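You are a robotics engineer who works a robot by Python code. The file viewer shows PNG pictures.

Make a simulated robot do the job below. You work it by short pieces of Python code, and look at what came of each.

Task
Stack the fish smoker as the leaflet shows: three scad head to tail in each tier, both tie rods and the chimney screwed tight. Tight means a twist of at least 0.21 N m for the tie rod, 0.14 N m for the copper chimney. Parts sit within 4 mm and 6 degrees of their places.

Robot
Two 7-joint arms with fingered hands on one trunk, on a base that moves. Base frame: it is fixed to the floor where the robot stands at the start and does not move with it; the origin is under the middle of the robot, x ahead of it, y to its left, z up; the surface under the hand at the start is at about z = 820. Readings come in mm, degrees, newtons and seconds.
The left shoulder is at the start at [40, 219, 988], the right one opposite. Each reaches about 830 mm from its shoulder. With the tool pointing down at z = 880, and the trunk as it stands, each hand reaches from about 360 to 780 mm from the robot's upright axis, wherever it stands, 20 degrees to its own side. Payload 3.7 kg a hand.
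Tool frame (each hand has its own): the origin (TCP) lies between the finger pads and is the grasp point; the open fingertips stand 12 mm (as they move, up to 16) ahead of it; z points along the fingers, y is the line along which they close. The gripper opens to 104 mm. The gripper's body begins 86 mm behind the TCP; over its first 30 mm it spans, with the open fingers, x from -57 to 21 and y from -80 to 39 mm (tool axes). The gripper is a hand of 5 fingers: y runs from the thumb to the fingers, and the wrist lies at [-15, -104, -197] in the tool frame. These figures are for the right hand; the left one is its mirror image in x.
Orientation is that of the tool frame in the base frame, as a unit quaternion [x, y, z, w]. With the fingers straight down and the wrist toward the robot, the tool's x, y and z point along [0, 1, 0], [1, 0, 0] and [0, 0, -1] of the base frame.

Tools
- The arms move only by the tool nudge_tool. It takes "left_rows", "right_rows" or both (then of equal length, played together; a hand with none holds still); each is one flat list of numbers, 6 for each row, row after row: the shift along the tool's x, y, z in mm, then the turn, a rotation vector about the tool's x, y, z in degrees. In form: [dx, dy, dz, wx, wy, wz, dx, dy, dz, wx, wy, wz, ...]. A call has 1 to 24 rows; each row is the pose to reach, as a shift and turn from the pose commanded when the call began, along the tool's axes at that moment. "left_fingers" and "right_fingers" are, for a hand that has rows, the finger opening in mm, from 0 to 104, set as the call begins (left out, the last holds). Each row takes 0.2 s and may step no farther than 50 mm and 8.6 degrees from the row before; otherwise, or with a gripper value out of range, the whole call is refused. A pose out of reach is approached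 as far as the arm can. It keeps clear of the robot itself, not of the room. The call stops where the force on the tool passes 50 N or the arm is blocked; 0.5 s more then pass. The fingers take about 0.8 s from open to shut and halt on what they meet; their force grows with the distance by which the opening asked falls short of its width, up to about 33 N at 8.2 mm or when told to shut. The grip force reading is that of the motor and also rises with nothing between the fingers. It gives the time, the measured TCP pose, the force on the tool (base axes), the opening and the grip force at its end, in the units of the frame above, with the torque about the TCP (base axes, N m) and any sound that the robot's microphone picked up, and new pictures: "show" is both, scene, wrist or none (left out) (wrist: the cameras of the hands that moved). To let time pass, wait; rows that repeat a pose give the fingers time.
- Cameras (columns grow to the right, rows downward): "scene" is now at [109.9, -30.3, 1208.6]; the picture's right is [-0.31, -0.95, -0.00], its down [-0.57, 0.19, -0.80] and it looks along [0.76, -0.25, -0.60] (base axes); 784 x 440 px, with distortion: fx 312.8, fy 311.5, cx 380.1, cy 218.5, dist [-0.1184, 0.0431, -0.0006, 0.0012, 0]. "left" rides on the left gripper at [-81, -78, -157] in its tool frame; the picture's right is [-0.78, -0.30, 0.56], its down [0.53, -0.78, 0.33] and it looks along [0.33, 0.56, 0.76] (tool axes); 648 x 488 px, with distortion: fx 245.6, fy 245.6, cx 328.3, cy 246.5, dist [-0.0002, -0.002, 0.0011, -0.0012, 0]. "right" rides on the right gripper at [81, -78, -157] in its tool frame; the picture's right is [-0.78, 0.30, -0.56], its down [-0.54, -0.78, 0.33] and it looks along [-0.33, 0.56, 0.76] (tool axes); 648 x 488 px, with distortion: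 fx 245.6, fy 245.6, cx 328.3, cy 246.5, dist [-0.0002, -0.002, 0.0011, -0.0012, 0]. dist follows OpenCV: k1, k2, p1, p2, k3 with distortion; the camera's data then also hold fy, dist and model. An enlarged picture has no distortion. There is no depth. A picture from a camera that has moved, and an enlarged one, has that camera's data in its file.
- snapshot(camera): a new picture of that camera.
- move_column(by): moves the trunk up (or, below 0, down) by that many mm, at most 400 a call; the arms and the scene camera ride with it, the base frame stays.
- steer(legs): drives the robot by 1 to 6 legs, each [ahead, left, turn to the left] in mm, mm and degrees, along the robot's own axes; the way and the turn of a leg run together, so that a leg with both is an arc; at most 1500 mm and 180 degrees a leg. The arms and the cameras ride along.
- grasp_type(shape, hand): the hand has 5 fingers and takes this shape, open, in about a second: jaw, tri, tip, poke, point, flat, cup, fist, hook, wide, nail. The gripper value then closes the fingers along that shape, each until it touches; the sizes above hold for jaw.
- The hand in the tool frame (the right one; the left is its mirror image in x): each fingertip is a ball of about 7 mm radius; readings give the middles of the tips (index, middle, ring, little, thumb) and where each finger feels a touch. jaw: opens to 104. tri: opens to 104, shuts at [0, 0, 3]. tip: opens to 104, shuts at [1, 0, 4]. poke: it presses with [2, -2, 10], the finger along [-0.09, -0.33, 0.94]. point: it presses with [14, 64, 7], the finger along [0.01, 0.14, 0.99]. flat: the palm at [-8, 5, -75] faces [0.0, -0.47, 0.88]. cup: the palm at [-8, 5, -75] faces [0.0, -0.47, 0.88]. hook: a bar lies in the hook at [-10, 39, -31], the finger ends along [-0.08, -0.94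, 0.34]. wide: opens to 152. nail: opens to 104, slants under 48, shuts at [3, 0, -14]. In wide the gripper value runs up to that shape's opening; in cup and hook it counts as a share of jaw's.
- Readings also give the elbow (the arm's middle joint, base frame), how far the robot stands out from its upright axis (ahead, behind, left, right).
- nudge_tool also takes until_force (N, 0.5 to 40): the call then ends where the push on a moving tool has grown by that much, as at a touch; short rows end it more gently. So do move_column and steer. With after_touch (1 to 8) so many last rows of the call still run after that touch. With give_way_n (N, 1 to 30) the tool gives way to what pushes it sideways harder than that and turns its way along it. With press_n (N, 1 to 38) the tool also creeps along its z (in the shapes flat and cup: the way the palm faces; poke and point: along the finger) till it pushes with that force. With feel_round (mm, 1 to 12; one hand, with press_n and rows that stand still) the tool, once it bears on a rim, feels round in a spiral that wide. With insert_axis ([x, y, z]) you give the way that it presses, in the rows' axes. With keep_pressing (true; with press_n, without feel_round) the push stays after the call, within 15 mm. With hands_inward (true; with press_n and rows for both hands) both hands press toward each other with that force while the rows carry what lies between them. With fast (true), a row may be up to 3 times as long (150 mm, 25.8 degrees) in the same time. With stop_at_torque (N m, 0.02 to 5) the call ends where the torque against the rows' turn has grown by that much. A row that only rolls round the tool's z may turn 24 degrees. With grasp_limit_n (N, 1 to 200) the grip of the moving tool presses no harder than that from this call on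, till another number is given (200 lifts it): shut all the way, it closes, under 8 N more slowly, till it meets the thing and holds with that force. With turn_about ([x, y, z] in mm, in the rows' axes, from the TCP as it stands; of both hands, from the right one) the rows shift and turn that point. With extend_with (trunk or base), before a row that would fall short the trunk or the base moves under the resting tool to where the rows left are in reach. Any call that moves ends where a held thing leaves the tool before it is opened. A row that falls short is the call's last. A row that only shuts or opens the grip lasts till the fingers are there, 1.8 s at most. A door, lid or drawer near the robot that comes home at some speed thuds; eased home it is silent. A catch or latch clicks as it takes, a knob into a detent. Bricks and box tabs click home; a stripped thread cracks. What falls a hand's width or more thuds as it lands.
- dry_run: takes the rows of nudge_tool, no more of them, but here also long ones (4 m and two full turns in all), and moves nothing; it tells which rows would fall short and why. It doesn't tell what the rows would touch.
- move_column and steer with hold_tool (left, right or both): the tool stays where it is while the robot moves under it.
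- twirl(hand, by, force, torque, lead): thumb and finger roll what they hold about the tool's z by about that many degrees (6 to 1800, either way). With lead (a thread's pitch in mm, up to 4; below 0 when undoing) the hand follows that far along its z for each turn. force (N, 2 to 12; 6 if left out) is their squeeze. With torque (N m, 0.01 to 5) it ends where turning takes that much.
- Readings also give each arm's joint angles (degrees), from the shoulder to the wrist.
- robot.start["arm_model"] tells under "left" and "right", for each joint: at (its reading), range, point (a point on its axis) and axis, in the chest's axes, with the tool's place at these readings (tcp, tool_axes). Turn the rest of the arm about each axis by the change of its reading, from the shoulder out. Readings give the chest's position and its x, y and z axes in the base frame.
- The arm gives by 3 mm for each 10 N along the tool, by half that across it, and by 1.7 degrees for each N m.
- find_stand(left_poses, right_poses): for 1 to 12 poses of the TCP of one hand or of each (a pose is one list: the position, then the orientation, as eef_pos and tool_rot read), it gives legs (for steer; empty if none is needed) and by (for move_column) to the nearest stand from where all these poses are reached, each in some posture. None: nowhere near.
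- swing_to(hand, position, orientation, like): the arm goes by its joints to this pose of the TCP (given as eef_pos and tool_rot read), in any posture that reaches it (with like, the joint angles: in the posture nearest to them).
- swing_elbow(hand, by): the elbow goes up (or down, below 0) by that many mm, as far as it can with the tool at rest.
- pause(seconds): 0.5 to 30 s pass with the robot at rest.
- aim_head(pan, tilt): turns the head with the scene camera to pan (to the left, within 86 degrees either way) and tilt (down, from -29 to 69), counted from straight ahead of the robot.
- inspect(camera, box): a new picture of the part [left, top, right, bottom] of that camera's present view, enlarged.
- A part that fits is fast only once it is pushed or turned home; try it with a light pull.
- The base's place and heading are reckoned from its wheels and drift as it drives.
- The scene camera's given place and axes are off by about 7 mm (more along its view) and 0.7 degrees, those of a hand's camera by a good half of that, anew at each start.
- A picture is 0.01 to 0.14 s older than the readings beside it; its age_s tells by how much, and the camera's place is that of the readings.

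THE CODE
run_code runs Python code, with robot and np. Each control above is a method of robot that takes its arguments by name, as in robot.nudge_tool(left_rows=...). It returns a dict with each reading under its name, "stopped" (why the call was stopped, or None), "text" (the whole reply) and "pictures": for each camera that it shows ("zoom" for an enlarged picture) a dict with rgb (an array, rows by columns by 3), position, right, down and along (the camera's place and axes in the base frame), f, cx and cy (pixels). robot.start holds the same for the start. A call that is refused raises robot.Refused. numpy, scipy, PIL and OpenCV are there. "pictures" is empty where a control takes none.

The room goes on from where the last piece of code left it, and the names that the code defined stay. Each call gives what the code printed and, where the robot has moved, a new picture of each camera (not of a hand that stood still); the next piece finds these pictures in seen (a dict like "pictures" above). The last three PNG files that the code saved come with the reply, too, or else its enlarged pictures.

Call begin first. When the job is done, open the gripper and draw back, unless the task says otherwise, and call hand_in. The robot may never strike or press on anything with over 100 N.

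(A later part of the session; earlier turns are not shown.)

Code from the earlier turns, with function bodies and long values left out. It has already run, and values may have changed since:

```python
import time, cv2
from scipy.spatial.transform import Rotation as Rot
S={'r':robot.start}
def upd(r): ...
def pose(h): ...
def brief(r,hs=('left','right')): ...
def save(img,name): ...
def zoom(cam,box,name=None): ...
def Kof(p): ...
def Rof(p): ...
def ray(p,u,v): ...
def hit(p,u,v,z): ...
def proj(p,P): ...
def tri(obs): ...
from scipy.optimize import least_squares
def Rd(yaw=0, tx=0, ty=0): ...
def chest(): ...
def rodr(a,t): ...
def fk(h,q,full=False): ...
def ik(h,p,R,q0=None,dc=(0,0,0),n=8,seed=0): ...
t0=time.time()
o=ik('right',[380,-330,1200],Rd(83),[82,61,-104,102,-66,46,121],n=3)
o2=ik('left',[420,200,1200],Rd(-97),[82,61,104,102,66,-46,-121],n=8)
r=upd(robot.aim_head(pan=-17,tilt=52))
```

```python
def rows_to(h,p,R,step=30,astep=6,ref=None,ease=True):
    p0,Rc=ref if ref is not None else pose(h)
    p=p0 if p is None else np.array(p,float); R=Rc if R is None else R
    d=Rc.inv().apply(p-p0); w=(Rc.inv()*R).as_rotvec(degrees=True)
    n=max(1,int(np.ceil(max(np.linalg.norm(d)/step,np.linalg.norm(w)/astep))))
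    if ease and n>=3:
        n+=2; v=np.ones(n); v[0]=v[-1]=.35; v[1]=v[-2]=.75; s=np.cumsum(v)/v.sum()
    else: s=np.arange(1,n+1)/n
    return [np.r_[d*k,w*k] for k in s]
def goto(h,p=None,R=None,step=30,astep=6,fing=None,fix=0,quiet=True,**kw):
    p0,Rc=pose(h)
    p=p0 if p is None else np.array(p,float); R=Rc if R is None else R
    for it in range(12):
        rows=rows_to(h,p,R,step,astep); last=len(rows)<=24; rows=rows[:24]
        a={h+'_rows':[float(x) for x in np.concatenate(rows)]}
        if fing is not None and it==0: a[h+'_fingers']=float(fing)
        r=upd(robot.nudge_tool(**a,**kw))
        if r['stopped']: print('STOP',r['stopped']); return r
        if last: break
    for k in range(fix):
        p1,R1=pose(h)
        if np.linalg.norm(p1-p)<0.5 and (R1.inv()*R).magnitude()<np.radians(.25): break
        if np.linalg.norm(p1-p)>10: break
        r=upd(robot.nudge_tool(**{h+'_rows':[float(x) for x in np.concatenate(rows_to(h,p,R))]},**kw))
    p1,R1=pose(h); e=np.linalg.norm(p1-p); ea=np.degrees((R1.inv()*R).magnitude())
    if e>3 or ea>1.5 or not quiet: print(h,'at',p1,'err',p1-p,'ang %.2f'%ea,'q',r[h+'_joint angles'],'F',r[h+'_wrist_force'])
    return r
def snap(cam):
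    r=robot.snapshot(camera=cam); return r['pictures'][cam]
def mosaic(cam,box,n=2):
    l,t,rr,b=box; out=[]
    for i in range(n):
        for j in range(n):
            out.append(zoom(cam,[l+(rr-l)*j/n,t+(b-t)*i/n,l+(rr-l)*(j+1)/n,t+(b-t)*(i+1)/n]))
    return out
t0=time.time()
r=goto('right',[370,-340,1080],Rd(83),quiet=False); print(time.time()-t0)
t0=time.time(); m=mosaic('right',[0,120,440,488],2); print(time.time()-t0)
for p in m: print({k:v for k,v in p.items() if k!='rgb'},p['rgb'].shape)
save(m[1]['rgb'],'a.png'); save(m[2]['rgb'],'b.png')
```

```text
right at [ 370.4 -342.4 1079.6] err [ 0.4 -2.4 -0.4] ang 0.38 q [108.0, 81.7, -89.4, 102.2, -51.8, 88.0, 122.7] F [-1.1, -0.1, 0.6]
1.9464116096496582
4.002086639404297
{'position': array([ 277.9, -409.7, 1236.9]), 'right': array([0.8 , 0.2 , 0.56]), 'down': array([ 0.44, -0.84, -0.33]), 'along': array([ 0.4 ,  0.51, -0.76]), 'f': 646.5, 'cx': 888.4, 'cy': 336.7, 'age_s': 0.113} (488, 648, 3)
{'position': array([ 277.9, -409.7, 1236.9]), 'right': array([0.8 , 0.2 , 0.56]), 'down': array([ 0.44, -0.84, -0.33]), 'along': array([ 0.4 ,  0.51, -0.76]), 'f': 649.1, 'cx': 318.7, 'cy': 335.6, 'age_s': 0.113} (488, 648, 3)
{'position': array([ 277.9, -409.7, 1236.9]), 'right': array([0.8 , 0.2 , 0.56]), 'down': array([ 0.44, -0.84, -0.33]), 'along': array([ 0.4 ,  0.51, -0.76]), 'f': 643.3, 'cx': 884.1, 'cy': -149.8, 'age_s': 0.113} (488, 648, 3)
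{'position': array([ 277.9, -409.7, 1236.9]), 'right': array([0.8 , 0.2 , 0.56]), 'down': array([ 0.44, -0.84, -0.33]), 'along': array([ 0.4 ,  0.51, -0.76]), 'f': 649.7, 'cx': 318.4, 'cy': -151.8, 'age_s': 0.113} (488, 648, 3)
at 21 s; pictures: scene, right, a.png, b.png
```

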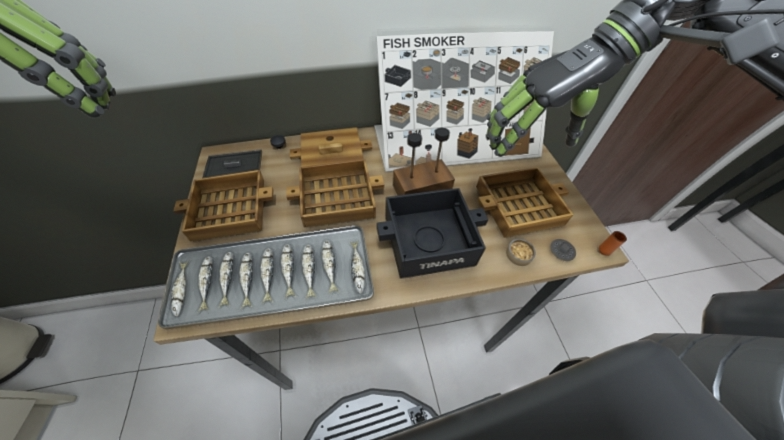

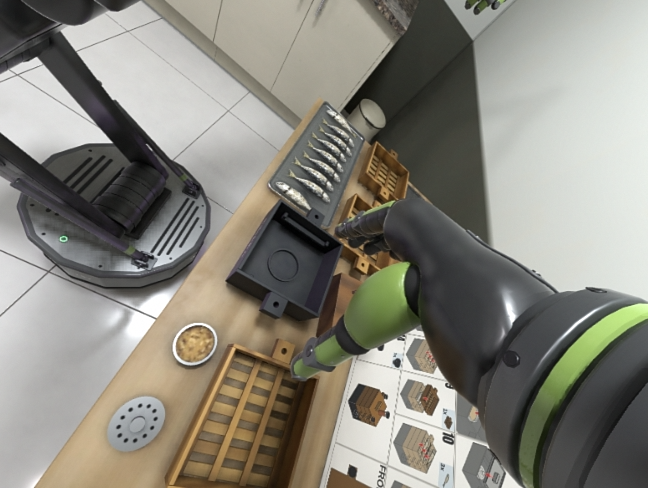

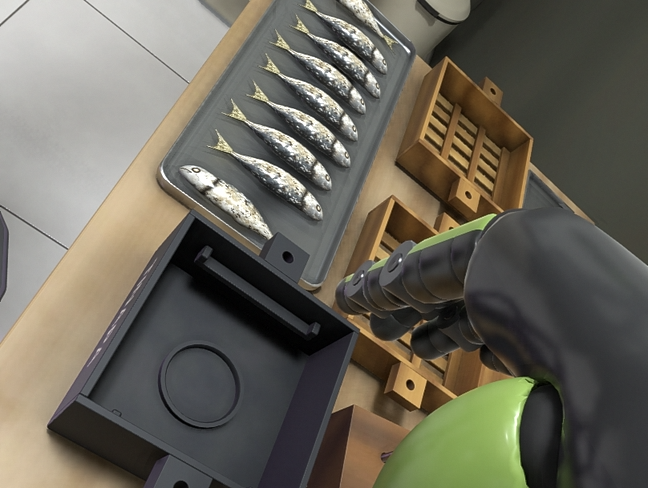

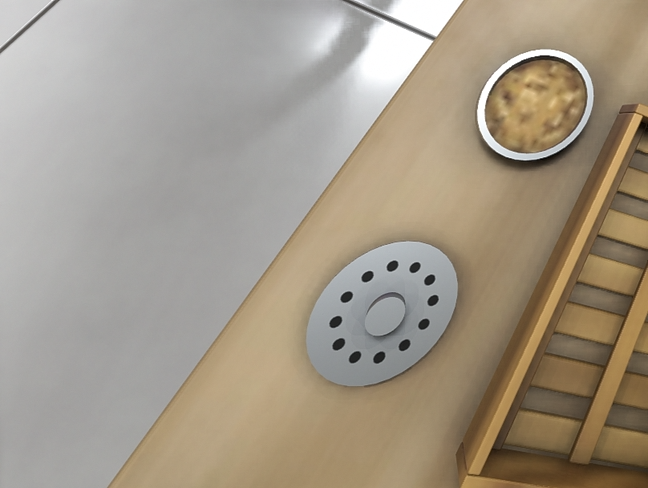

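```python
sc=seen['scene']; rc=seen['right']
print('boxL',tri([(sc,385,228),(m[1],288,257)]))
print('boxR',tri([(sc,480,215),(m[1],181,485)]))
print('t2R',tri([(sc,377,184),(m[1],409,385)]))
print('t1R',tri([(sc,266,192),(m[1],469,194)]))
print('t1L',tri([(sc,181,205),(m[1],493,91)]))
print('t3L',tri([(sc,487,200),(rc,284,351)]))
for n,(u,v) in dict(t2L=(294,194),t3R=(561,190)).items(): print(n,hit(sc,u,v,858))
for n,(u,v) in dict(lidL=(295,153),lidR=(366,145),lidH=(329,141)).items(): print(n,hit(sc,u,v,832))
def ortho(p,c,z,half=15,res=0.1,yaw=0,halfy=None):
    # top view; up = direction yaw, right = yaw-90
    hy=halfy or half
    n=int(round(2*half/res)); k=int(round(2*hy/res))
    a=(half-(np.arange(n)+.5)*res); b=(hy-(np.arange(k)+.5)*res)
    A,B=np.meshgrid(a,b,indexing='ij'); cs,sn=np.cos(np.radians(yaw)),np.sin(np.radians(yaw))
    P=np.stack([c[0]+A*cs-B*sn,c[1]+A*sn+B*cs,np.full_like(A,z)],-1)
    X=(P-np.array(p['position']))@Rof(p); K,D=Kof(p)
    x=X[...,0]/X[...,2];y=X[...,1]/X[...,2];r2=x*x+y*y
    k_=1+D[0]*r2+D[1]*r2*r2
    xd=x*k_+2*D[2]*x*y+D[3]*(r2+2*x*x); yd=y*k_+D[2]*(r2+2*y*y)+2*D[3]*x*y
    U=(K[0,0]*xd+K[0,2]).astype(np.float32);V=(K[1,1]*yd+K[1,2]).astype(np.float32)
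    U[X[...,2]<=0]=-10
    img=cv2.remap(p['rgb'],U,V,cv2.INTER_CUBIC)
    def back(col,row):
        A=half-(row+.5)*res;B=hy-(col+.5)*res
        return np.array([c[0]+A*cs-B*sn,c[1]+A*sn+B*cs,z])
    return img,back
def zoom_at(cam,base,P,w=None):
    u,v=proj(base,P)[0]; H,W=base['rgb'].shape[:2]; w=w or W/6; hh=w*H/W
    if not(3<u<W-3 and 3<v<H-3) or (np.array(P)-base['position'])@base['along']<20: return None
    l=min(max(u-w/2,0),W-w); t=min(max(v-hh/2,0),H-hh)
    return zoom(cam,[l,t,l+w,t+hh])
```

```text
boxL (array([ 422.38, -134.  ,  895.37]), [3.71, 3.71])
boxR (array([ 394.45, -314.44,  904.78]), [1.8, 1.8])
t2R (array([ 566.75, -160.36,  864.61]), [2.39, 2.39])
t1R (array([606.83,  79.88, 868.77]), [6.03, 6.03])
t1L (array([630.08, 269.26, 863.7 ]), [6.71, 6.71])
t3L (array([ 441.68, -366.4 ,  876.35]), [4.59, 4.59])
t2L [601.2   22.91 858.  ]
t3R [ 437.2  -564.11  858.  ]
lidL [774.73   4.86 832.  ]
lidR [ 749.62 -182.91  832.  ]
lidH [796.74 -91.04 832.  ]
at 21 s; pictures: none, as the robot has not moved
```

```python
LM=dict(boxL=[422,-134,897],boxR=[394,-314,899],t2R=[567,-160,865],t2L=[594,22,865],t1R=[607,80,866],t1L=[630,266,865],t3L=[445,-368,866],t3R=[432,-556,866],lidL=[772,4,836],lidR=[746,-181,836])
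HP=np.array([(328,218),(395,193),(440,203),(555,283),(648,283),(648,488),(488,488),(476,410),(420,332),(345,368),(293,388),(286,363),(343,308),(373,265)],np.float32)
def hidden(cam,u,v):
    if cam=='scene': return False
    if cam=='left': u=656-u
    return cv2.pointPolygonTest(HP,(float(u),float(v)),True)>-4
CAL=[]
def collect(cam,names=None):
    b=snap(cam); rec=dict(cam=cam,base=b,z={},tcp=pose(cam) if cam!='scene' else None)
    for n,P in LM.items():
        if names and n not in names: continue
        u,v=proj(b,P)[0]
        if hidden(cam,u,v) or np.linalg.norm(np.array(P)-b['position'])>(650 if cam!='scene' else 2000): continue
        z=zoom_at(cam,b,P)
        if z is not None: rec['z'][n]=z
    CAL.append(rec); print(cam,list(rec['z'])); return rec
collect('scene')
collect('right')
for p,R in [([430,-200,1090],Rd(83)),([440,-230,1070],Rd(120)),([470,-280,1100],Rd(155)),([420,-380,1070],Rd(110,-20,0)),([400,-330,1060],Rd(60))]:
    goto('right',p,R,quiet=False); upd(robot.pause(seconds=0.5)); collect('right')
```

```text
scene ['boxL', 'boxR', 't2R', 't2L', 't1R', 't1L', 't3L', 't3R', 'lidL', 'lidR']
right ['boxL', 'boxR', 't2R', 't3L']
right at [ 430.6 -197.6 1089.8] err [ 0.6  2.4 -0.2] ang 0.42 q [108.1, 60.2, -91.6, 102.3, -54.6, 72.9, 139.3] F [-0.4, -0.3, -0.1]
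right ['boxL', 'boxR', 't3L', 'lidR']
right at [ 438.3 -230.3 1070.7] err [-1.7 -0.3  0.7] ang 0.48 q [102.8, 51.3, -90.8, 83.6, -45.4, 96.1, 98.5] F [0.8, 0.4, -0.9]
right ['boxL', 'boxR', 't3L', 'lidL', 'lidR']
right at [ 469.3 -281.6 1098.2] err [-0.7 -1.6 -1.8] ang 0.57 q [120.7, 33.3, -126.8, 59.2, -33.0, 114.9, 46.9] F [0.4, 1.0, -0.6]
right ['boxL', 'boxR', 't2L', 't1R', 't3L']
right at [ 418.9 -378.3 1071. ] err [-1.1  1.7  1. ] ang 0.43 q [117.0, 60.7, -125.4, 60.9, -19.8, 107.9, 73.4] F [-0.8, 0.2, 0.4]
right ['boxL', 'boxR', 't3L', 'lidR']
right at [ 400.7 -331.  1058.9] err [ 0.7 -1.  -1.1] ang 0.23 q [137.2, 81.9, -124.5, 107.6, -58.5, 69.7, 142.3] F [-0.2, 0.0, 0.4]
right ['boxL', 'boxR', 't2L', 't1R', 't3L']
at 36 s; pictures: scene, right, 083_zoom.png, 084_zoom.png, 085_zoom.png
```

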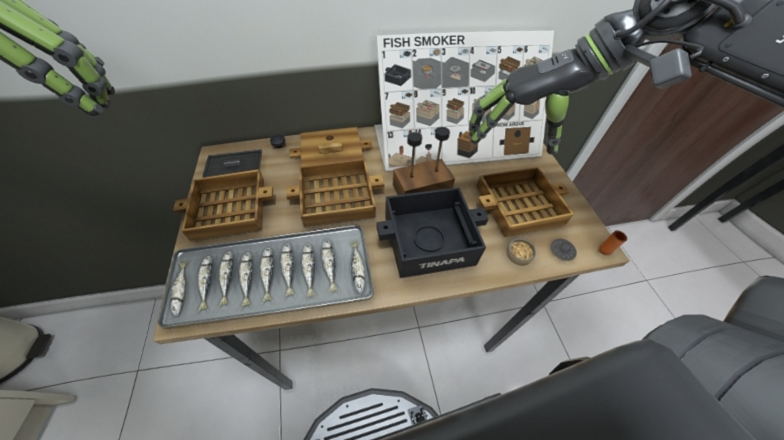

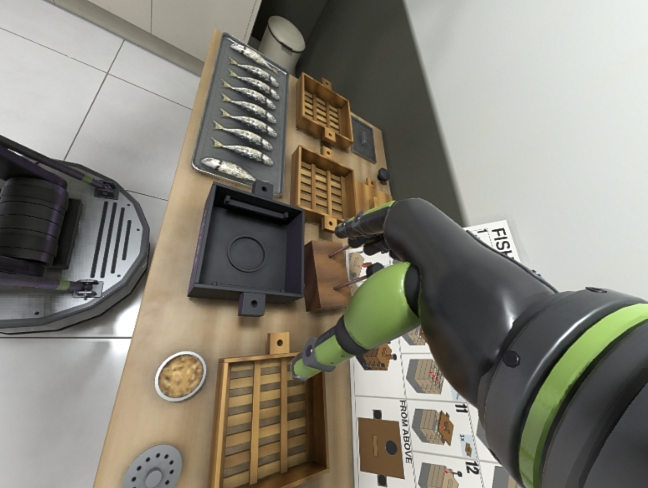

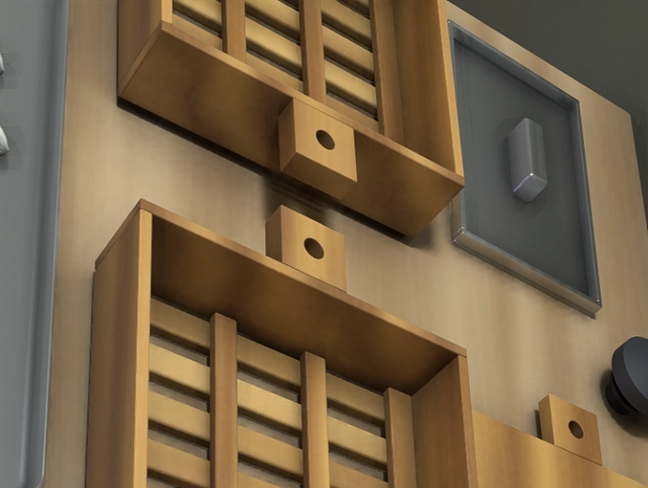

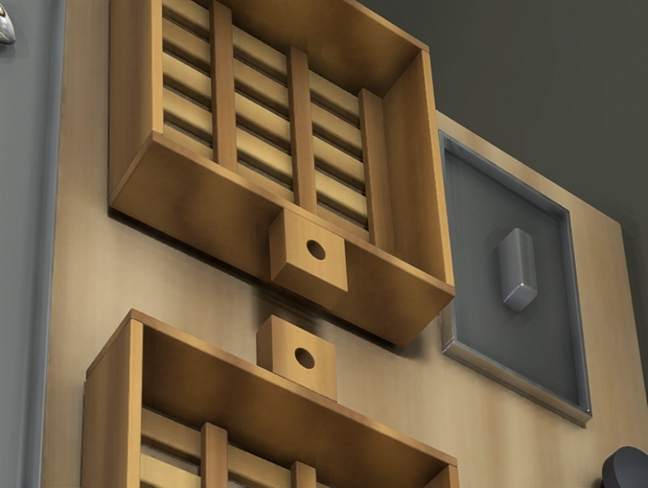

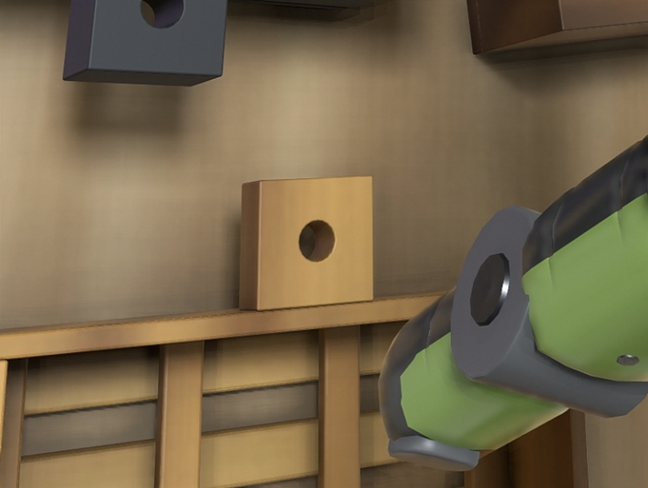

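```python
for p,R in [([420,-300,1100],Rd(83,-15,20)),([380,-420,1100],Rd(83,10,-10))]:
    goto('right',p,R,quiet=False); upd(robot.pause(seconds=0.5)); collect('right')
goto('right',[380,-440,1120],Rd(83))
for p,R in [([480,170,1050],Rd(-97)),([560,60,1060],Rd(-97)),([560,100,1060],Rd(-135)),([500,30,1060],Rd(-60)),([470,-60,1080],Rd(-97,-20,0)),([480,-60,1080],Rd(-75,0,-15)),([520,60,1050],Rd(-30))]:
    goto('left',p,R,quiet=False); upd(robot.pause(seconds=0.5)); collect('left')
from scipy import ndimage as ndi
def find_circle(img,res,r_mm,search=None,pol=1,rr=(0.85,1.15)):
    g=np.log(img.astype(np.float32).mean(2)+12); g=cv2.GaussianBlur(g,(0,0),max(1,0.12/res))
    gx=cv2.Sobel(g,cv2.CV_32F,1,0,ksize=3);gy=cv2.Sobel(g,cv2.CV_32F,0,1,ksize=3)
    mag=np.hypot(gx,gy); sat=np.percentile(mag,90)+1e-6; k=1/np.maximum(mag,sat); gx=gx*k;gy=gy*k
    best=None;H,W=g.shape
    for r in np.linspace(rr[0],rr[1],9)*r_mm/res:
        n=int(r+3); yy,xx=np.mgrid[-n:n+1,-n:n+1]; d=np.hypot(xx,yy)+1e-9; w=np.exp(-(d-r)**2/2); w/=w.sum()
        sc=pol*(cv2.filter2D(gx,-1,(w*xx/d).astype(np.float32))+cv2.filter2D(gy,-1,(w*yy/d).astype(np.float32)))
        if search:
            Y,X=np.mgrid[:H,:W]; sc[np.hypot(X-W/2,Y-H/2)>search/res]=-1
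        j=np.unravel_index(sc.argmax(),sc.shape)
        if best is None or sc[j]>best[0]: best=(float(sc[j]),j[1],j[0],r)
    _,cx,cy,r=best
    # refine on the edge points
    mg=None
    for it in range(2):
        th=np.linspace(0,2*np.pi,72,endpoint=False); ds=np.linspace(-1,1,21)*max(3,0.5/res)
        Xs=cx+(r+ds[None])*np.cos(th)[:,None]; Ys=cy+(r+ds[None])*np.sin(th)[:,None]
        v=pol*np.gradient(ndi.map_coordinates(g,[Ys,Xs],order=1,mode='nearest'),axis=1); v=np.maximum(v,0)**3+1e-15
        e=r+(v*ds).sum(1)/v.sum(1); px=cx+e*np.cos(th);py=cy+e*np.sin(th)
        s=least_squares(lambda a:np.hypot(px-a[0],py-a[1])-a[2],[cx,cy,r],loss='soft_l1',f_scale=0.7); cx,cy,r=s.x
    return cx,cy,r,best[0]
def hole(p,P,r_mm=3.5,half=20,res=0.125,search=15,pol=1,rr=(0.85,1.15)):
    img,back=ortho(p,P,P[2],half,res); cx,cy,r,s=find_circle(img,res,r_mm,search,pol,rr)
    v=img.copy(); cv2.circle(v,(int(round(cx*16)),int(round(cy*16))),int(round(r*16)),(255,0,0),1,cv2.LINE_AA,4)
    X=back(cx,cy); return X,r*res,s,v,proj(p,X)[0]
def sheet(imgs,name,cols=8,size=110,labels=None):
    rows=(len(imgs)+cols-1)//cols; o=np.zeros((rows*size,cols*size,3),np.uint8)
    for i,im in enumerate(imgs):
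        t=cv2.resize(im,(size,size),interpolation=cv2.INTER_AREA)
        if labels: cv2.putText(t,labels[i],(2,11),0,0.38,(0,255,255),1)
        o[i//cols*size:(i//cols+1)*size,i%cols*size:(i%cols+1)*size]=t
    save(o,name)
OBS=[];ims=[];lab=[]
for i,rec in enumerate(CAL):
    for n,z in rec['z'].items():
        X,r_,s,v,uv=hole(z,LM[n]); OBS.append((i,n,uv,s,r_)); ims.append(v); lab.append('%d %s %.2f'%(len(OBS)-1,n,s))
sheet(ims,'a.png',10,110,lab)
```

```text
right at [ 420.9 -300.3 1101.1] err [ 0.9 -0.3  1.1] ang 0.39 q [120.3, 62.5, -119.7, 76.6, -21.3, 90.2, 115.6] F [-1.1, 0.3, 0.4]
right ['boxL', 'boxR', 't3L']
right at [ 380.3 -422.  1100.1] err [ 0.3 -2.   0.1] ang 0.22 q [138.2, 83.8, -115.3, 97.2, -60.1, 92.7, 112.4] F [0.8, 0.6, 0.3]
right ['boxL', 'boxR', 't3L', 't3R']
left at [ 479.7  169.7 1052.5] err [-0.3 -0.3  2.5] ang 0.35 q [104.3, 47.3, -96.9, 86.0, -48.6, 75.0, 118.6] F [0.4, 0.5, -0.1]
left ['boxL', 'boxR', 't2L', 't1L']
left at [ 559.2   60.2 1058.6] err [-0.8  0.2 -1.4] ang 0.39 q [101.4, 21.6, -95.1, 57.0, -47.5, 77.7, 116.0] F [0.3, 0.5, 0.2]
left ['boxL', 'boxR', 't2R', 't2L', 't1R', 't3L']
left at [ 561.5   99.3 1058.5] err [ 1.5 -0.7 -1.5] ang 0.35 q [100.5, -1.5, -119.3, 8.2, -26.4, 115.9, 63.5] F [-0.5, -0.4, 0.6]
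left ['boxL', 't2L', 't1R', 't1L', 'lidL', 'lidR']
left at [ 498.3   33.8 1059.5] err [-1.7  3.8 -0.5] ang 0.15 q [136.2, 20.1, -139.6, 96.8, -27.8, 28.5, 153.2] F [0.2, -0.3, -0.2]
left ['boxL', 'boxR', 't2R', 't2L', 't3L']
left at [ 472.2  -62.8 1080.3] err [ 2.2 -2.8  0.3] ang 0.23 q [109.4, 24.1, -107.9, 83.4, -21.1, 46.2, 114.4] F [-0.4, -0.3, 0.6]
left ['boxL', 'boxR', 't3L', 'lidR']
left at [ 479.3  -59.3 1080.3] err [-0.7  0.7  0.3] ang 0.23 q [121.1, 12.6, -121.9, 75.4, -19.2, 51.6, 144.2] F [0.4, 0.3, 0.4]
left ['boxL', 'boxR', 't2R', 't2L', 't1R', 't3L', 'lidL']
left at [ 508.7   27.7 1057.4] err [-11.3 -32.3   7.4] ang 12.68 q [140.7, 13.0, -147.1, 97.4, -24.2, 22.2, 171.6] F [0.3, 0.2, 0.4]
left ['boxL', 'boxR', 't2R', 't2L', 't1L', 't3L', 'lidR']
at 63 s; pictures: scene, right, left, a.png
```

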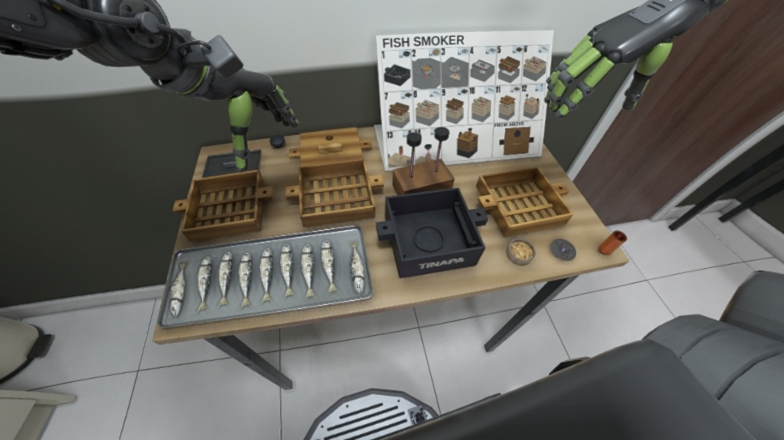

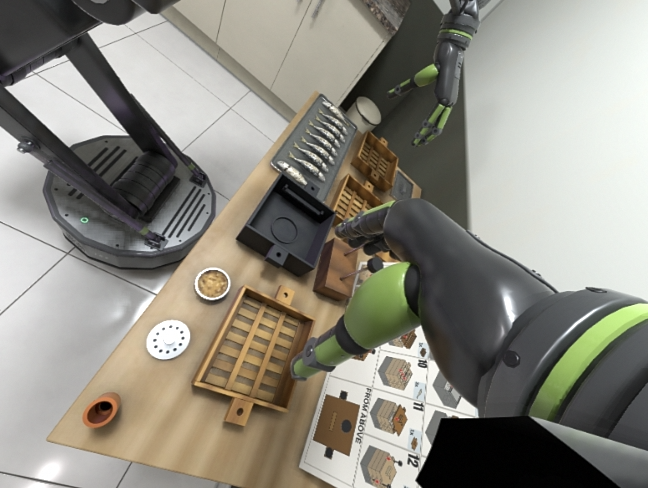

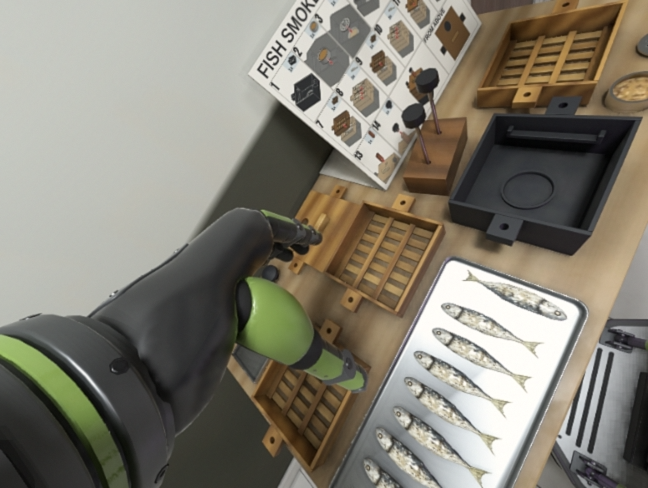

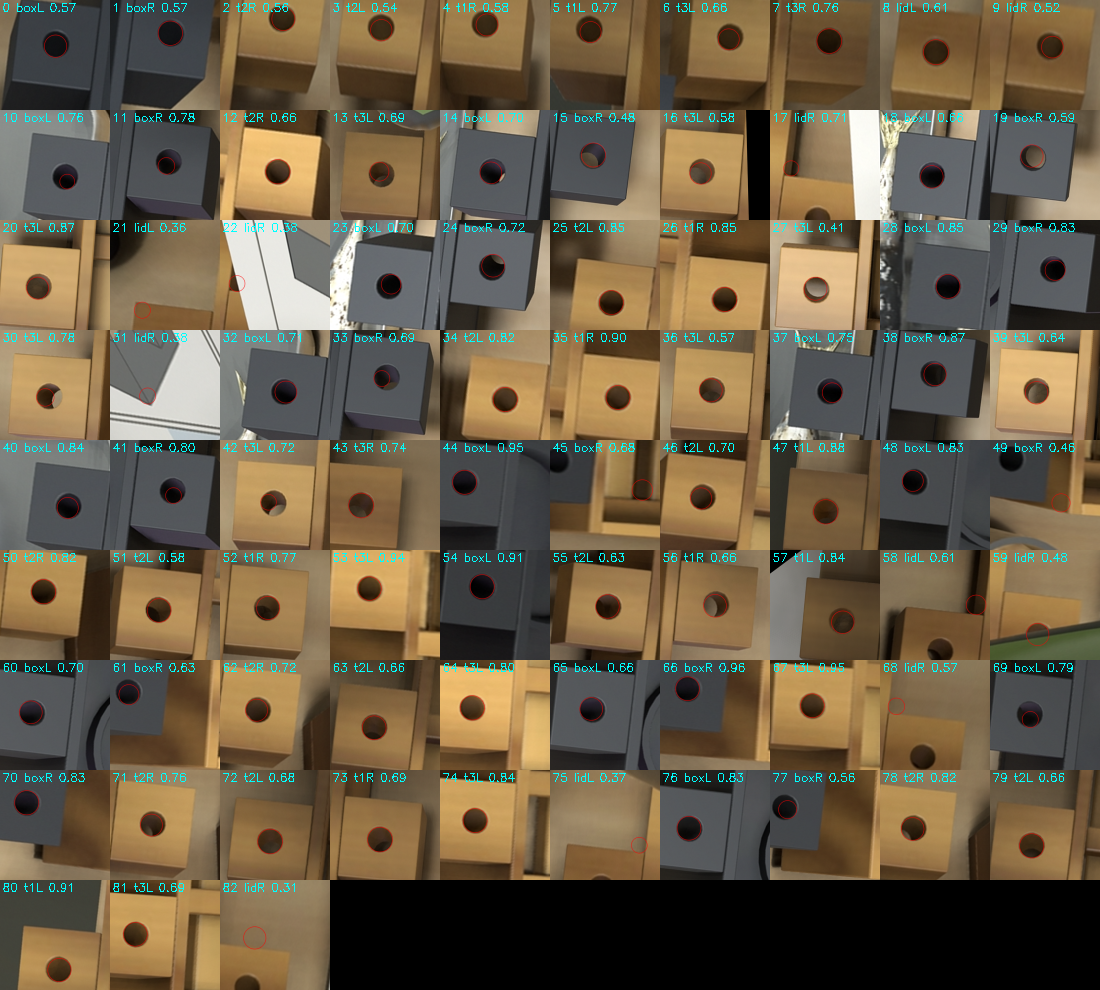

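```python
LM.update(lidL=[752,4,836],lidR=[726,-181,836],boxL=[423,-128,890],boxR=[398,-314,890])
COR={c:np.zeros(6) for c in ('scene','left','right')}
def corr(p,cam,x=None,extra=None):
    x=COR[cam] if x is None else x
    if extra is not None: x=x+extra
    R=Rof(p); q=dict(p); q['position']=np.array(p['position'])+R@x[:3]
    R2=R@Rot.from_rotvec(x[3:6],degrees=True).as_matrix(); q['right'],q['down'],q['along']=R2.T
    return q
def detect_all():
    OBS=[];ims=[];lab=[]
    for i,rec in enumerate(CAL):
        for n,z in rec['z'].items():
            X,r_,s,v,uv=hole(corr(z,rec['cam']),np.array(LM[n],float),4.5,rr=(.93,1.07))
            ims.append(v); lab.append('%d %s %.2f'%(len(ims)-1,n,s))
            if s>0.45: OBS.append((i,n,uv,s,r_))
    return OBS,ims,lab
def ba(OBS,sp=0.3,sa=0.06):
    names=list(LM); cams=list(COR); nv=len(CAL)
    x0=np.r_[np.concatenate([COR[c] for c in cams]),np.concatenate([LM[n] for n in names]),np.zeros(6*nv)]
    def res(x,split=False):
        C=x[:18].reshape(3,6);P=x[18:18+3*len(names)].reshape(-1,3);E=x[18+3*len(names):].reshape(-1,6);out=[]
        for i,n,uv,s,r_ in OBS:
            rec=CAL[i];z=rec['z'][n];R=z.setdefault('_R',Rof(z)); k=C[cams.index(rec['cam'])]+E[i]
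            X=(P[names.index(n)]-z['position'])@R-k[:3]; w=np.radians(k[3:]); X=X-np.cross(w,X)+.5*np.cross(w,np.cross(w,X))
            out.append((X[:2]/X[2]-(uv-[z['cx'],z['cy']])/z['f'])*X[2]/0.2)
        out=np.array(out)
        if split: return out*0.2,C,P,E
        pr=(C/np.array([[5,5,7,.6,.6,.6],[3,3,4,.4,.4,.4],[3,3,4,.4,.4,.4]])).ravel()
        return np.r_[out.ravel(),pr,(E/[sp,sp,sp,sa,sa,sa]).ravel()]
    s=least_squares(res,x0,loss='soft_l1',f_scale=2,max_nfev=25)
    o,C,P,E=res(s.x,True)
    cov=np.linalg.inv(s.jac.T@s.jac); sd=np.sqrt(np.diag(cov))
    for j,c in enumerate(cams): COR[c]=C[j]; print(c,C[j],'sd',sd[6*j:6*j+6])
    for j,n in enumerate(names): LM[n]=P[j]; print(n,P[j],sd[18+3*j:21+3*j])
    print('res',np.round(np.linalg.norm(o,axis=1),1)); print('E rms',np.sqrt((E**2).mean(0)))
    return o
OBS,ims,lab=detect_all(); o=ba(OBS)
OBS,ims,lab=detect_all(); o=ba(OBS)
print(np.median([o_[4] for o_ in OBS]))
sheet(ims,'a.png',12,80,lab)
```

```text
scene [-0.06  0.11  0.14 -0.45  0.12  0.05] sd [3.99 3.9  3.15 0.35 0.33 0.14]
left [-0.17  0.11 -0.61  0.47  0.09  0.75] sd [1.13 1.11 1.18 0.13 0.13 0.13]
right [ 0.01  0.1  -0.96 -0.23  0.14 -0.11] sd [1.37 0.82 1.34 0.12 0.18 0.12]
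boxL [ 422.77 -129.6   890.04] [0.74 0.7  1.19]
boxR [ 398.85 -313.33  890.25] [0.75 0.73 1.16]
t2R [ 567.47 -159.81  865.05] [0.77 0.8  1.32]
t2L [593.23  22.03 864.7 ] [0.8  0.78 1.39]
t1R [606.94  80.07 865.81] [0.84 0.84 1.52]
t1L [629.84 265.63 864.86] [4.7  3.33 4.95]
t3L [ 444.3  -367.02  865.39] [0.76 0.83 1.21]
t3R [ 432.01 -555.8   865.91] [14.01 18.59 16.16]
lidL [752.06   3.65 835.95] [1.04 1.24 2.06]
lidR [ 726.33 -180.76  836.07] [1.42 0.97 1.51]
res [ 5.1  5.   2.   1.   2.5  3.3  3.9  3.7 15.3 14.6  1.2  1.1  0.1  0.5  3.3  0.3  1.2  0.5  1.8  2.4  3.   0.4  0.3  3.1  1.1  0.6  3.1  0.7  1.6  0.2  1.6
  1.6  0.6  0.4  0.5  2.4  1.1  0.1  1.6  0.9  1.   9.1  1.4  0.9  0.4  4.1  2.1  0.6  1.6  0.8  0.5  1.5  0.5  1.1  0.8  7.8  3.1  4.   1.9  0.1  1.7  0.7
  1.5  3.8  0.7  2.4  1.9  1.7  1.2  1.8  2.   1.4  3.1  2.8  1.3  0.7  1.9  1.1  5.   2.2  5.1]
E rms [0.06 0.06 0.12 0.24 0.19 0.18]
scene [-3.38  2.3   5.14 -0.59  0.41 -0.14] sd [1.01 1.08 0.93 0.1  0.1  0.09]
left [ 0.21 -4.24 -4.64  0.18  0.21  0.39] sd [0.62 0.51 0.7  0.06 0.06 0.07]
right [-0.7  -0.55 -7.16 -0.1   0.07 -0.13] sd [0.79 0.51 0.76 0.06 0.08 0.07]
boxL [ 419.26 -133.07  892.36] [0.34 0.34 0.8 ]
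boxR [ 396.93 -315.02  892.15] [0.41 0.41 0.82]
t2R [ 566.67 -160.04  864.48] [0.37 0.38 0.85]
t2L [589.18  22.04 864.5 ] [0.4  0.41 0.86]
t1R [603.97  81.11 864.47] [0.45 0.46 0.89]
t1L [622.86 264.1  864.39] [0.62 0.62 1.05]
t3L [ 442.32 -369.    864.09] [0.45 0.46 0.85]
t3R [ 428.83 -552.52  863.21] [0.8  0.81 1.21]
lidL [752.82   2.02 835.26] [0.55 0.53 0.94]
lidR [ 730.46 -180.3   835.18] [0.54 0.51 0.91]
res [0.  0.1 0.1 0.  0.1 0.2 0.  0.  0.1 0.2 0.1 0.2 0.1 0.1 0.1 0.2 0.1 0.  0.1 0.2 0.1 0.  0.1 0.  0.  0.1 0.1 0.  0.  0.1 0.3 0.1 0.  0.  0.2 0.1 0.1 0.1 0.1
 0.  0.1 0.  0.1 0.1 0.  0.1 0.2 0.1 0.  0.1 0.1 0.1 0.1 0.  0.1 0.1 0.1 0.  0.  0.  0.  0.  0.1 0.2 0.1 0.1 0.1 0.1 0.1 0.1 0.  0.1 0.2 0.1 0.1 0.  0.  0.
 0.1 0.  0.1]
E rms [0.21 0.2  0.25 0.05 0.07 0.03]
4.551640354421316
at 63 s; pictures: a.png
```

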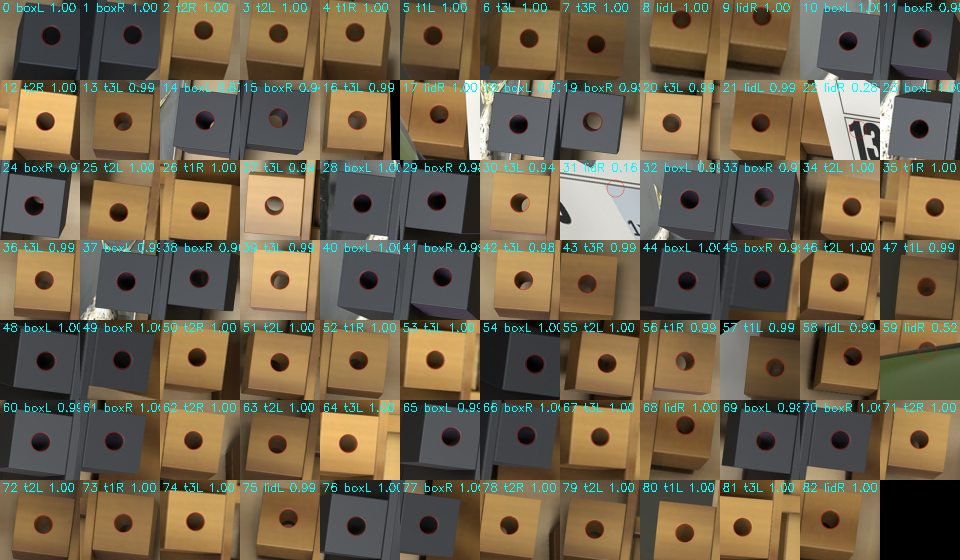

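```python
OBS,ims,lab=detect_all(); OBS=[o_ for o_ in OBS if o_[3]>0.8]; o=ba(OBS)
def look(cam):
    return corr(snap(cam),cam)
def zat(cam,P,size=None,w=None,base=None):
    # corrected zoom that shows about size mm (picture height) around P
    b=base or look(cam); P=np.array(P,float); H,W=b['rgb'].shape[:2]
    if size:
        d=(P-b['position'])@b['along']; dist=np.linalg.norm(P-b['position']); w=max(W/6,min(W,size*b['f']/d*W/H*(dist/d)**.5))
    z=zoom_at(cam,b,P,w)
    return None if z is None else corr(z,cam)
goto('left',[480,-30,1080],Rd(-90)); goto('right',[430,-300,1070],Rd(83)); upd(robot.pause(seconds=0.5))
B0=(LM['boxL']+LM['boxR'])/2; print(B0)
zs=[zat(c,[408,-224,865],200) for c in ('scene','right','left')]
for z,n in zip(zs,'abc'): save(z['rgb'],n+'.png')
```

```text
scene [-3.17  3.85  4.88 -0.61  0.47 -0.17] sd [1.03 1.07 0.92 0.1  0.1  0.09]
left [ 1.58 -4.36 -4.06  0.21  0.23  0.36] sd [0.6  0.54 0.68 0.06 0.06 0.07]
right [-1.99 -0.15 -7.34 -0.07  0.03 -0.08] sd [0.77 0.49 0.74 0.06 0.08 0.07]
boxL [ 417.98 -133.58  891.18] [0.31 0.32 0.78]
boxR [ 395.64 -315.72  891.01] [0.38 0.39 0.79]
t2R [ 565.47 -160.6   863.13] [0.35 0.36 0.82]
t2L [588.01  21.62 863.01] [0.38 0.39 0.84]
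t1R [602.81  80.78 862.92] [0.42 0.44 0.87]
t1L [621.79 263.94 862.62] [0.6  0.6  1.06]
t3L [ 441.04 -369.77  862.89] [0.42 0.44 0.82]
t3R [ 427.26 -553.23  862.54] [0.77 0.77 1.2 ]
lidL [751.75   1.6  833.67] [0.54 0.51 0.92]
lidR [ 729.14 -180.84  833.87] [0.64 0.49 0.91]
res [0.1 0.1 0.1 0.  0.1 0.2 0.1 0.  0.1 0.1 0.1 0.2 0.1 0.1 0.1 0.2 0.  0.1 0.1 0.1 0.1 0.  0.1 0.1 0.  0.1 0.  0.1 0.  0.1 0.2 0.1 0.  0.  0.1 0.1 0.1 0.1 0.1
 0.1 0.1 0.  0.1 0.  0.  0.1 0.2 0.1 0.1 0.1 0.1 0.1 0.1 0.  0.1 0.1 0.2 0.  0.1 0.  0.1 0.1 0.2 0.  0.1 0.1 0.1 0.1 0.1 0.  0.1 0.1 0.1 0.1 0.  0.  0.1 0.1
 0.  0. ]
E rms [0.18 0.12 0.22 0.04 0.04 0.03]
left at [ 482.7  -28.6 1080.8] err [2.7 1.4 0.8] ang 0.26 q [123.4, 17.3, -120.6, 81.9, -26.8, 50.6, 129.0] F [0.0, 0.0, 0.4]
[ 406.81 -224.65  891.1 ]
at 68 s; pictures: scene, right, left, a.png, b.png, c.png
```

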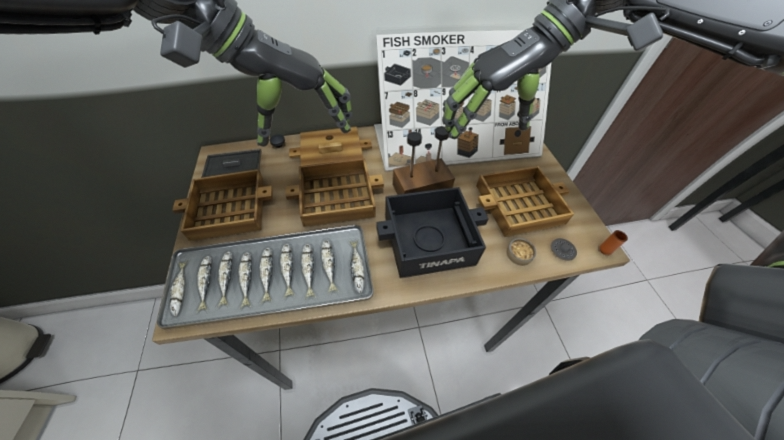

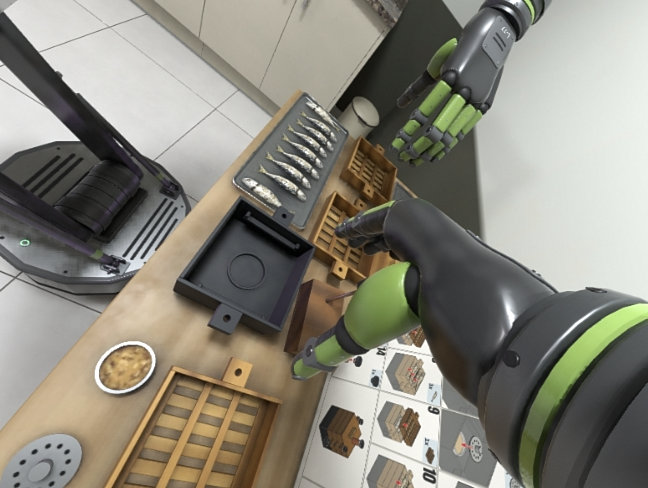

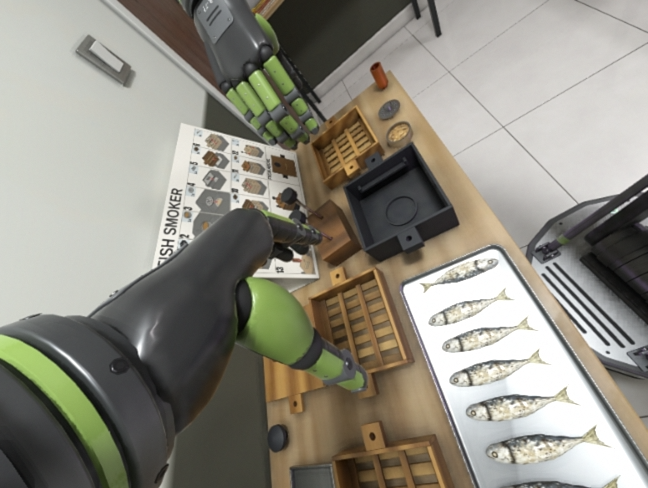

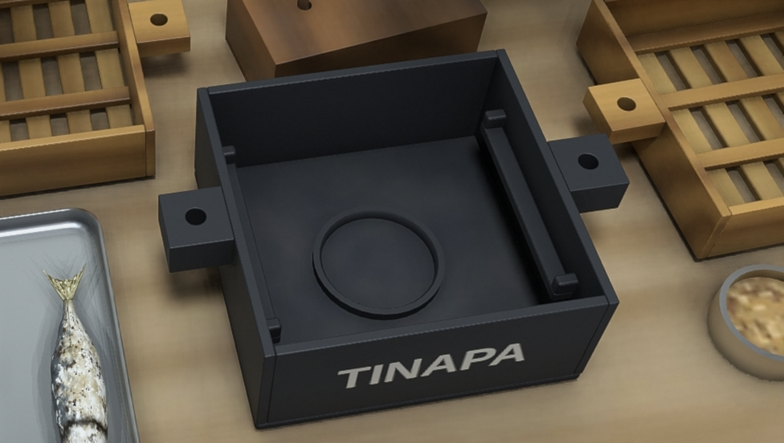

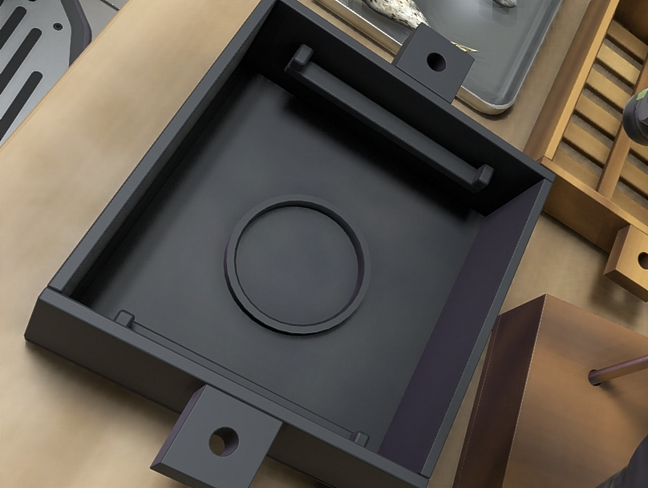

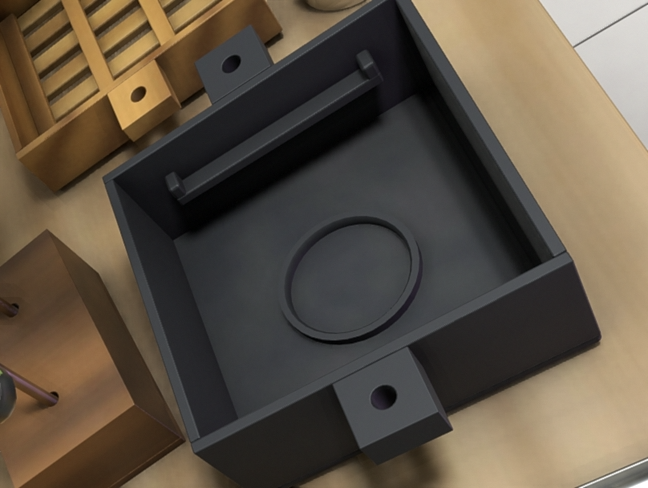

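```python
class Fr:
    def __init__(s,c,yaw): s.c=np.array([c[0],c[1],0.]); s.yaw=yaw; s.R=Rot.from_euler('z',yaw,degrees=True)
    def w(s,*p): 
        p=np.array(p[0] if len(p)==1 else p,float); return s.c+s.R.apply(p)
    def l(s,P): return s.R.inv().apply(np.array(P,float)-s.c)
    def __repr__(s): return 'Fr(%.2f,%.2f,yaw %.2f)'%(s.c[0],s.c[1],s.yaw)
def fr_holes(L,R):
    d=np.array(L)-np.array(R); return Fr((np.array(L)+np.array(R))/2,np.degrees(np.arctan2(d[1],d[0]))-90)
BOX=fr_holes(LM['boxL'],LM['boxR']); print(BOX)
a,b,c=zs
def T(name,obs,F=None):
    X,e=tri(obs); print(name,(F or BOX).l(X),e); return X
T('FR top',[(a,619,303),(b,40,291)]);T('BL top',[(a,197,89),(b,556,177),(c,192,447)]);T('BR top',[(a,504,49),(c,103,178)]);T('FL top',[(a,259,352),(c,570,252)])
T('FL bot',[(a,256,428),(c,601,341)]);T('FR bot',[(a,578,377),(b,24,339)])
T('stop RB top',[(a,496,116),(c,171,180),(b,361,438)]);T('stop RF top',[(a,567,279),(c,364,59),(b,125,317)])
T('stop LB',[(a,229,151),(b,485,173)]);T('stop LF',[(a,273,324),(b,302,52)])
T('floor BR corner',[(a,476,136),(c,174,237)])
T('ring',[(a,379,262),(b,297,263),(c,350,277)])
ims=[]
for z in zs:
    X,r_,s,v,uv=hole(z,BOX.w(0,0,830),28,half=40,res=0.2,search=10,pol=1,rr=(.85,1.1)); print(BOX.l(X),r_,s); ims.append(v)
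im=[cv2.convertScaleAbs(ortho(z,BOX.c,857,85,0.5,BOX.yaw)[0],alpha=2) for z in zs]
sheet(im+[cv2.convertScaleAbs(v,alpha=2) for v in ims],'a.png',3,340)
```

```text
Fr(406.81,-224.65,yaw -6.99)
FR top [-75.17 -74.88 893.34] [1.28, 1.28]
BL top [ 74.56  76.13 892.29] [1.7, 0.84, 1.28]
BR top [ 75.99 -78.08 888.94] [0.18, 0.18]
FL top [-74.33  78.38 897.59] [1.81, 1.81]
FL bot [-72.66  76.06 822.74] [0.08, 0.08]
FR bot [-73.51 -76.29 824.82] [0.63, 0.63]
stop RB top [ 48.19 -66.17 875.04] [2.18, 1.41, 1.26]
stop RF top [-48.6  -66.01 875.22] [2.07, 1.15, 1.41]
stop LB [ 47.44  66.76 875.11] [0.98, 0.98]
stop LF [-49.75  67.34 875.02] [0.97, 0.97]
floor BR corner [ 69.95 -73.76 829.63] [0.51, 0.51]
ring [ -0.11   0.14 832.17] [0.76, 0.47, 0.62]
[  2.98  -1.41 830.  ] 29.044075431940957 0.9125216603279114
[  1.48   2.98 830.  ] 29.112403783868103 0.9638485908508301
[  1.84  -3.67 830.  ] 29.129050783409664 0.9547880291938782
at 68 s; pictures: a.png
```

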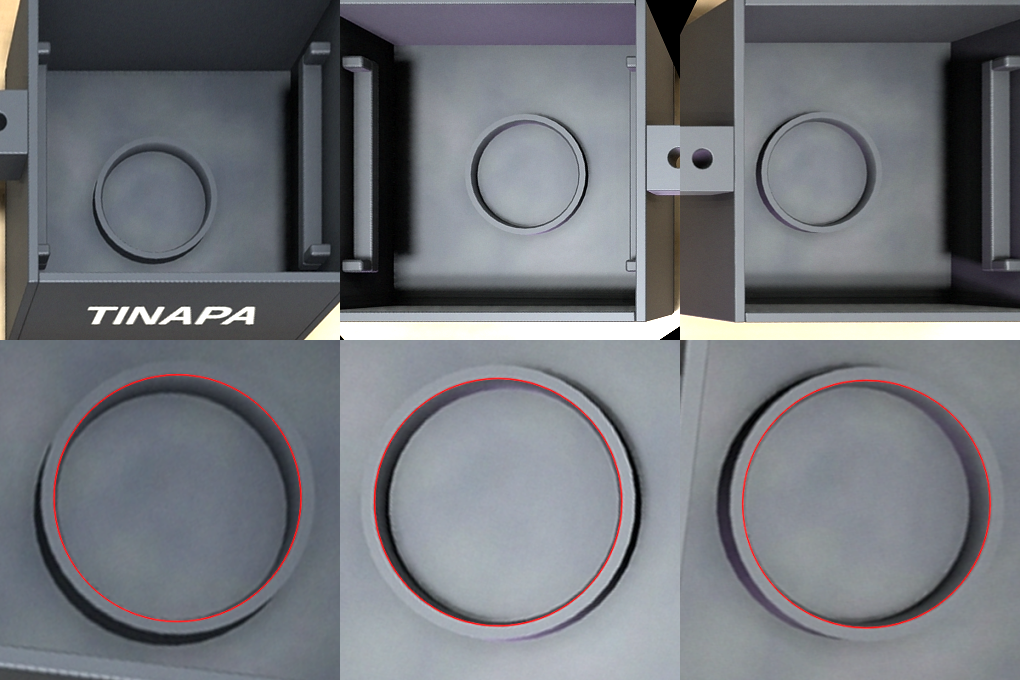

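```python
for z in zs:
    for n in ('boxL','boxR'):
        X,r_,s,v,uv=hole(z,LM[n],4.5,rr=(.93,1.07)); print(n,X-LM[n],round(s,2))
ob=[]
for z in zs:
    X,r_,s,v,uv=hole(z,BOX.w(0,0,836),29,half=40,res=0.2,search=10,pol=1,rr=(.9,1.05)); ob.append((z,*uv)); print(r_)
T('ring',ob)
goto('left',[480,130,1080],Rd(-97))
goto('right',[370,-400,1010],Rd(83)); upd(robot.pause(seconds=0.5))
zc=[zat(c,[318,-440,830],130) for c in ('scene','right')]
for z,n in zip(zc,'abc'): save(z['rgb'],n+'.png')
```

```text
boxL [0.05 0.09 0.  ] 1.0
boxR [ 0.07 -0.07  0.  ] 1.0
boxL [0.96 0.99 0.  ] 0.99
boxR [0.96 1.05 0.  ] 0.97
boxL [ 1.12 -0.69  0.  ] 0.99
boxR [ 1.36 -0.79  0.  ] 1.0
28.715041874744824
28.677007726588684
28.706360184693608
ring [  0.58   0.34 835.44] [0.88, 0.49, 0.7]
left at [ 480.8  133.8 1080.3] err [0.8 3.8 0.3] ang 0.20 q [122.6, 38.3, -120.1, 84.4, -30.4, 67.3, 112.5] F [-0.6, -0.9, 0.0]
right at [ 368.2 -400.9 1007.4] err [-1.8 -0.9 -2.6] ang 0.16 q [125.2, 86.3, -119.8, 96.5, -51.8, 84.1, 106.5] F [-0.1, -0.8, -0.2]
at 72 s; pictures: scene, right, left, a.png, b.png
```

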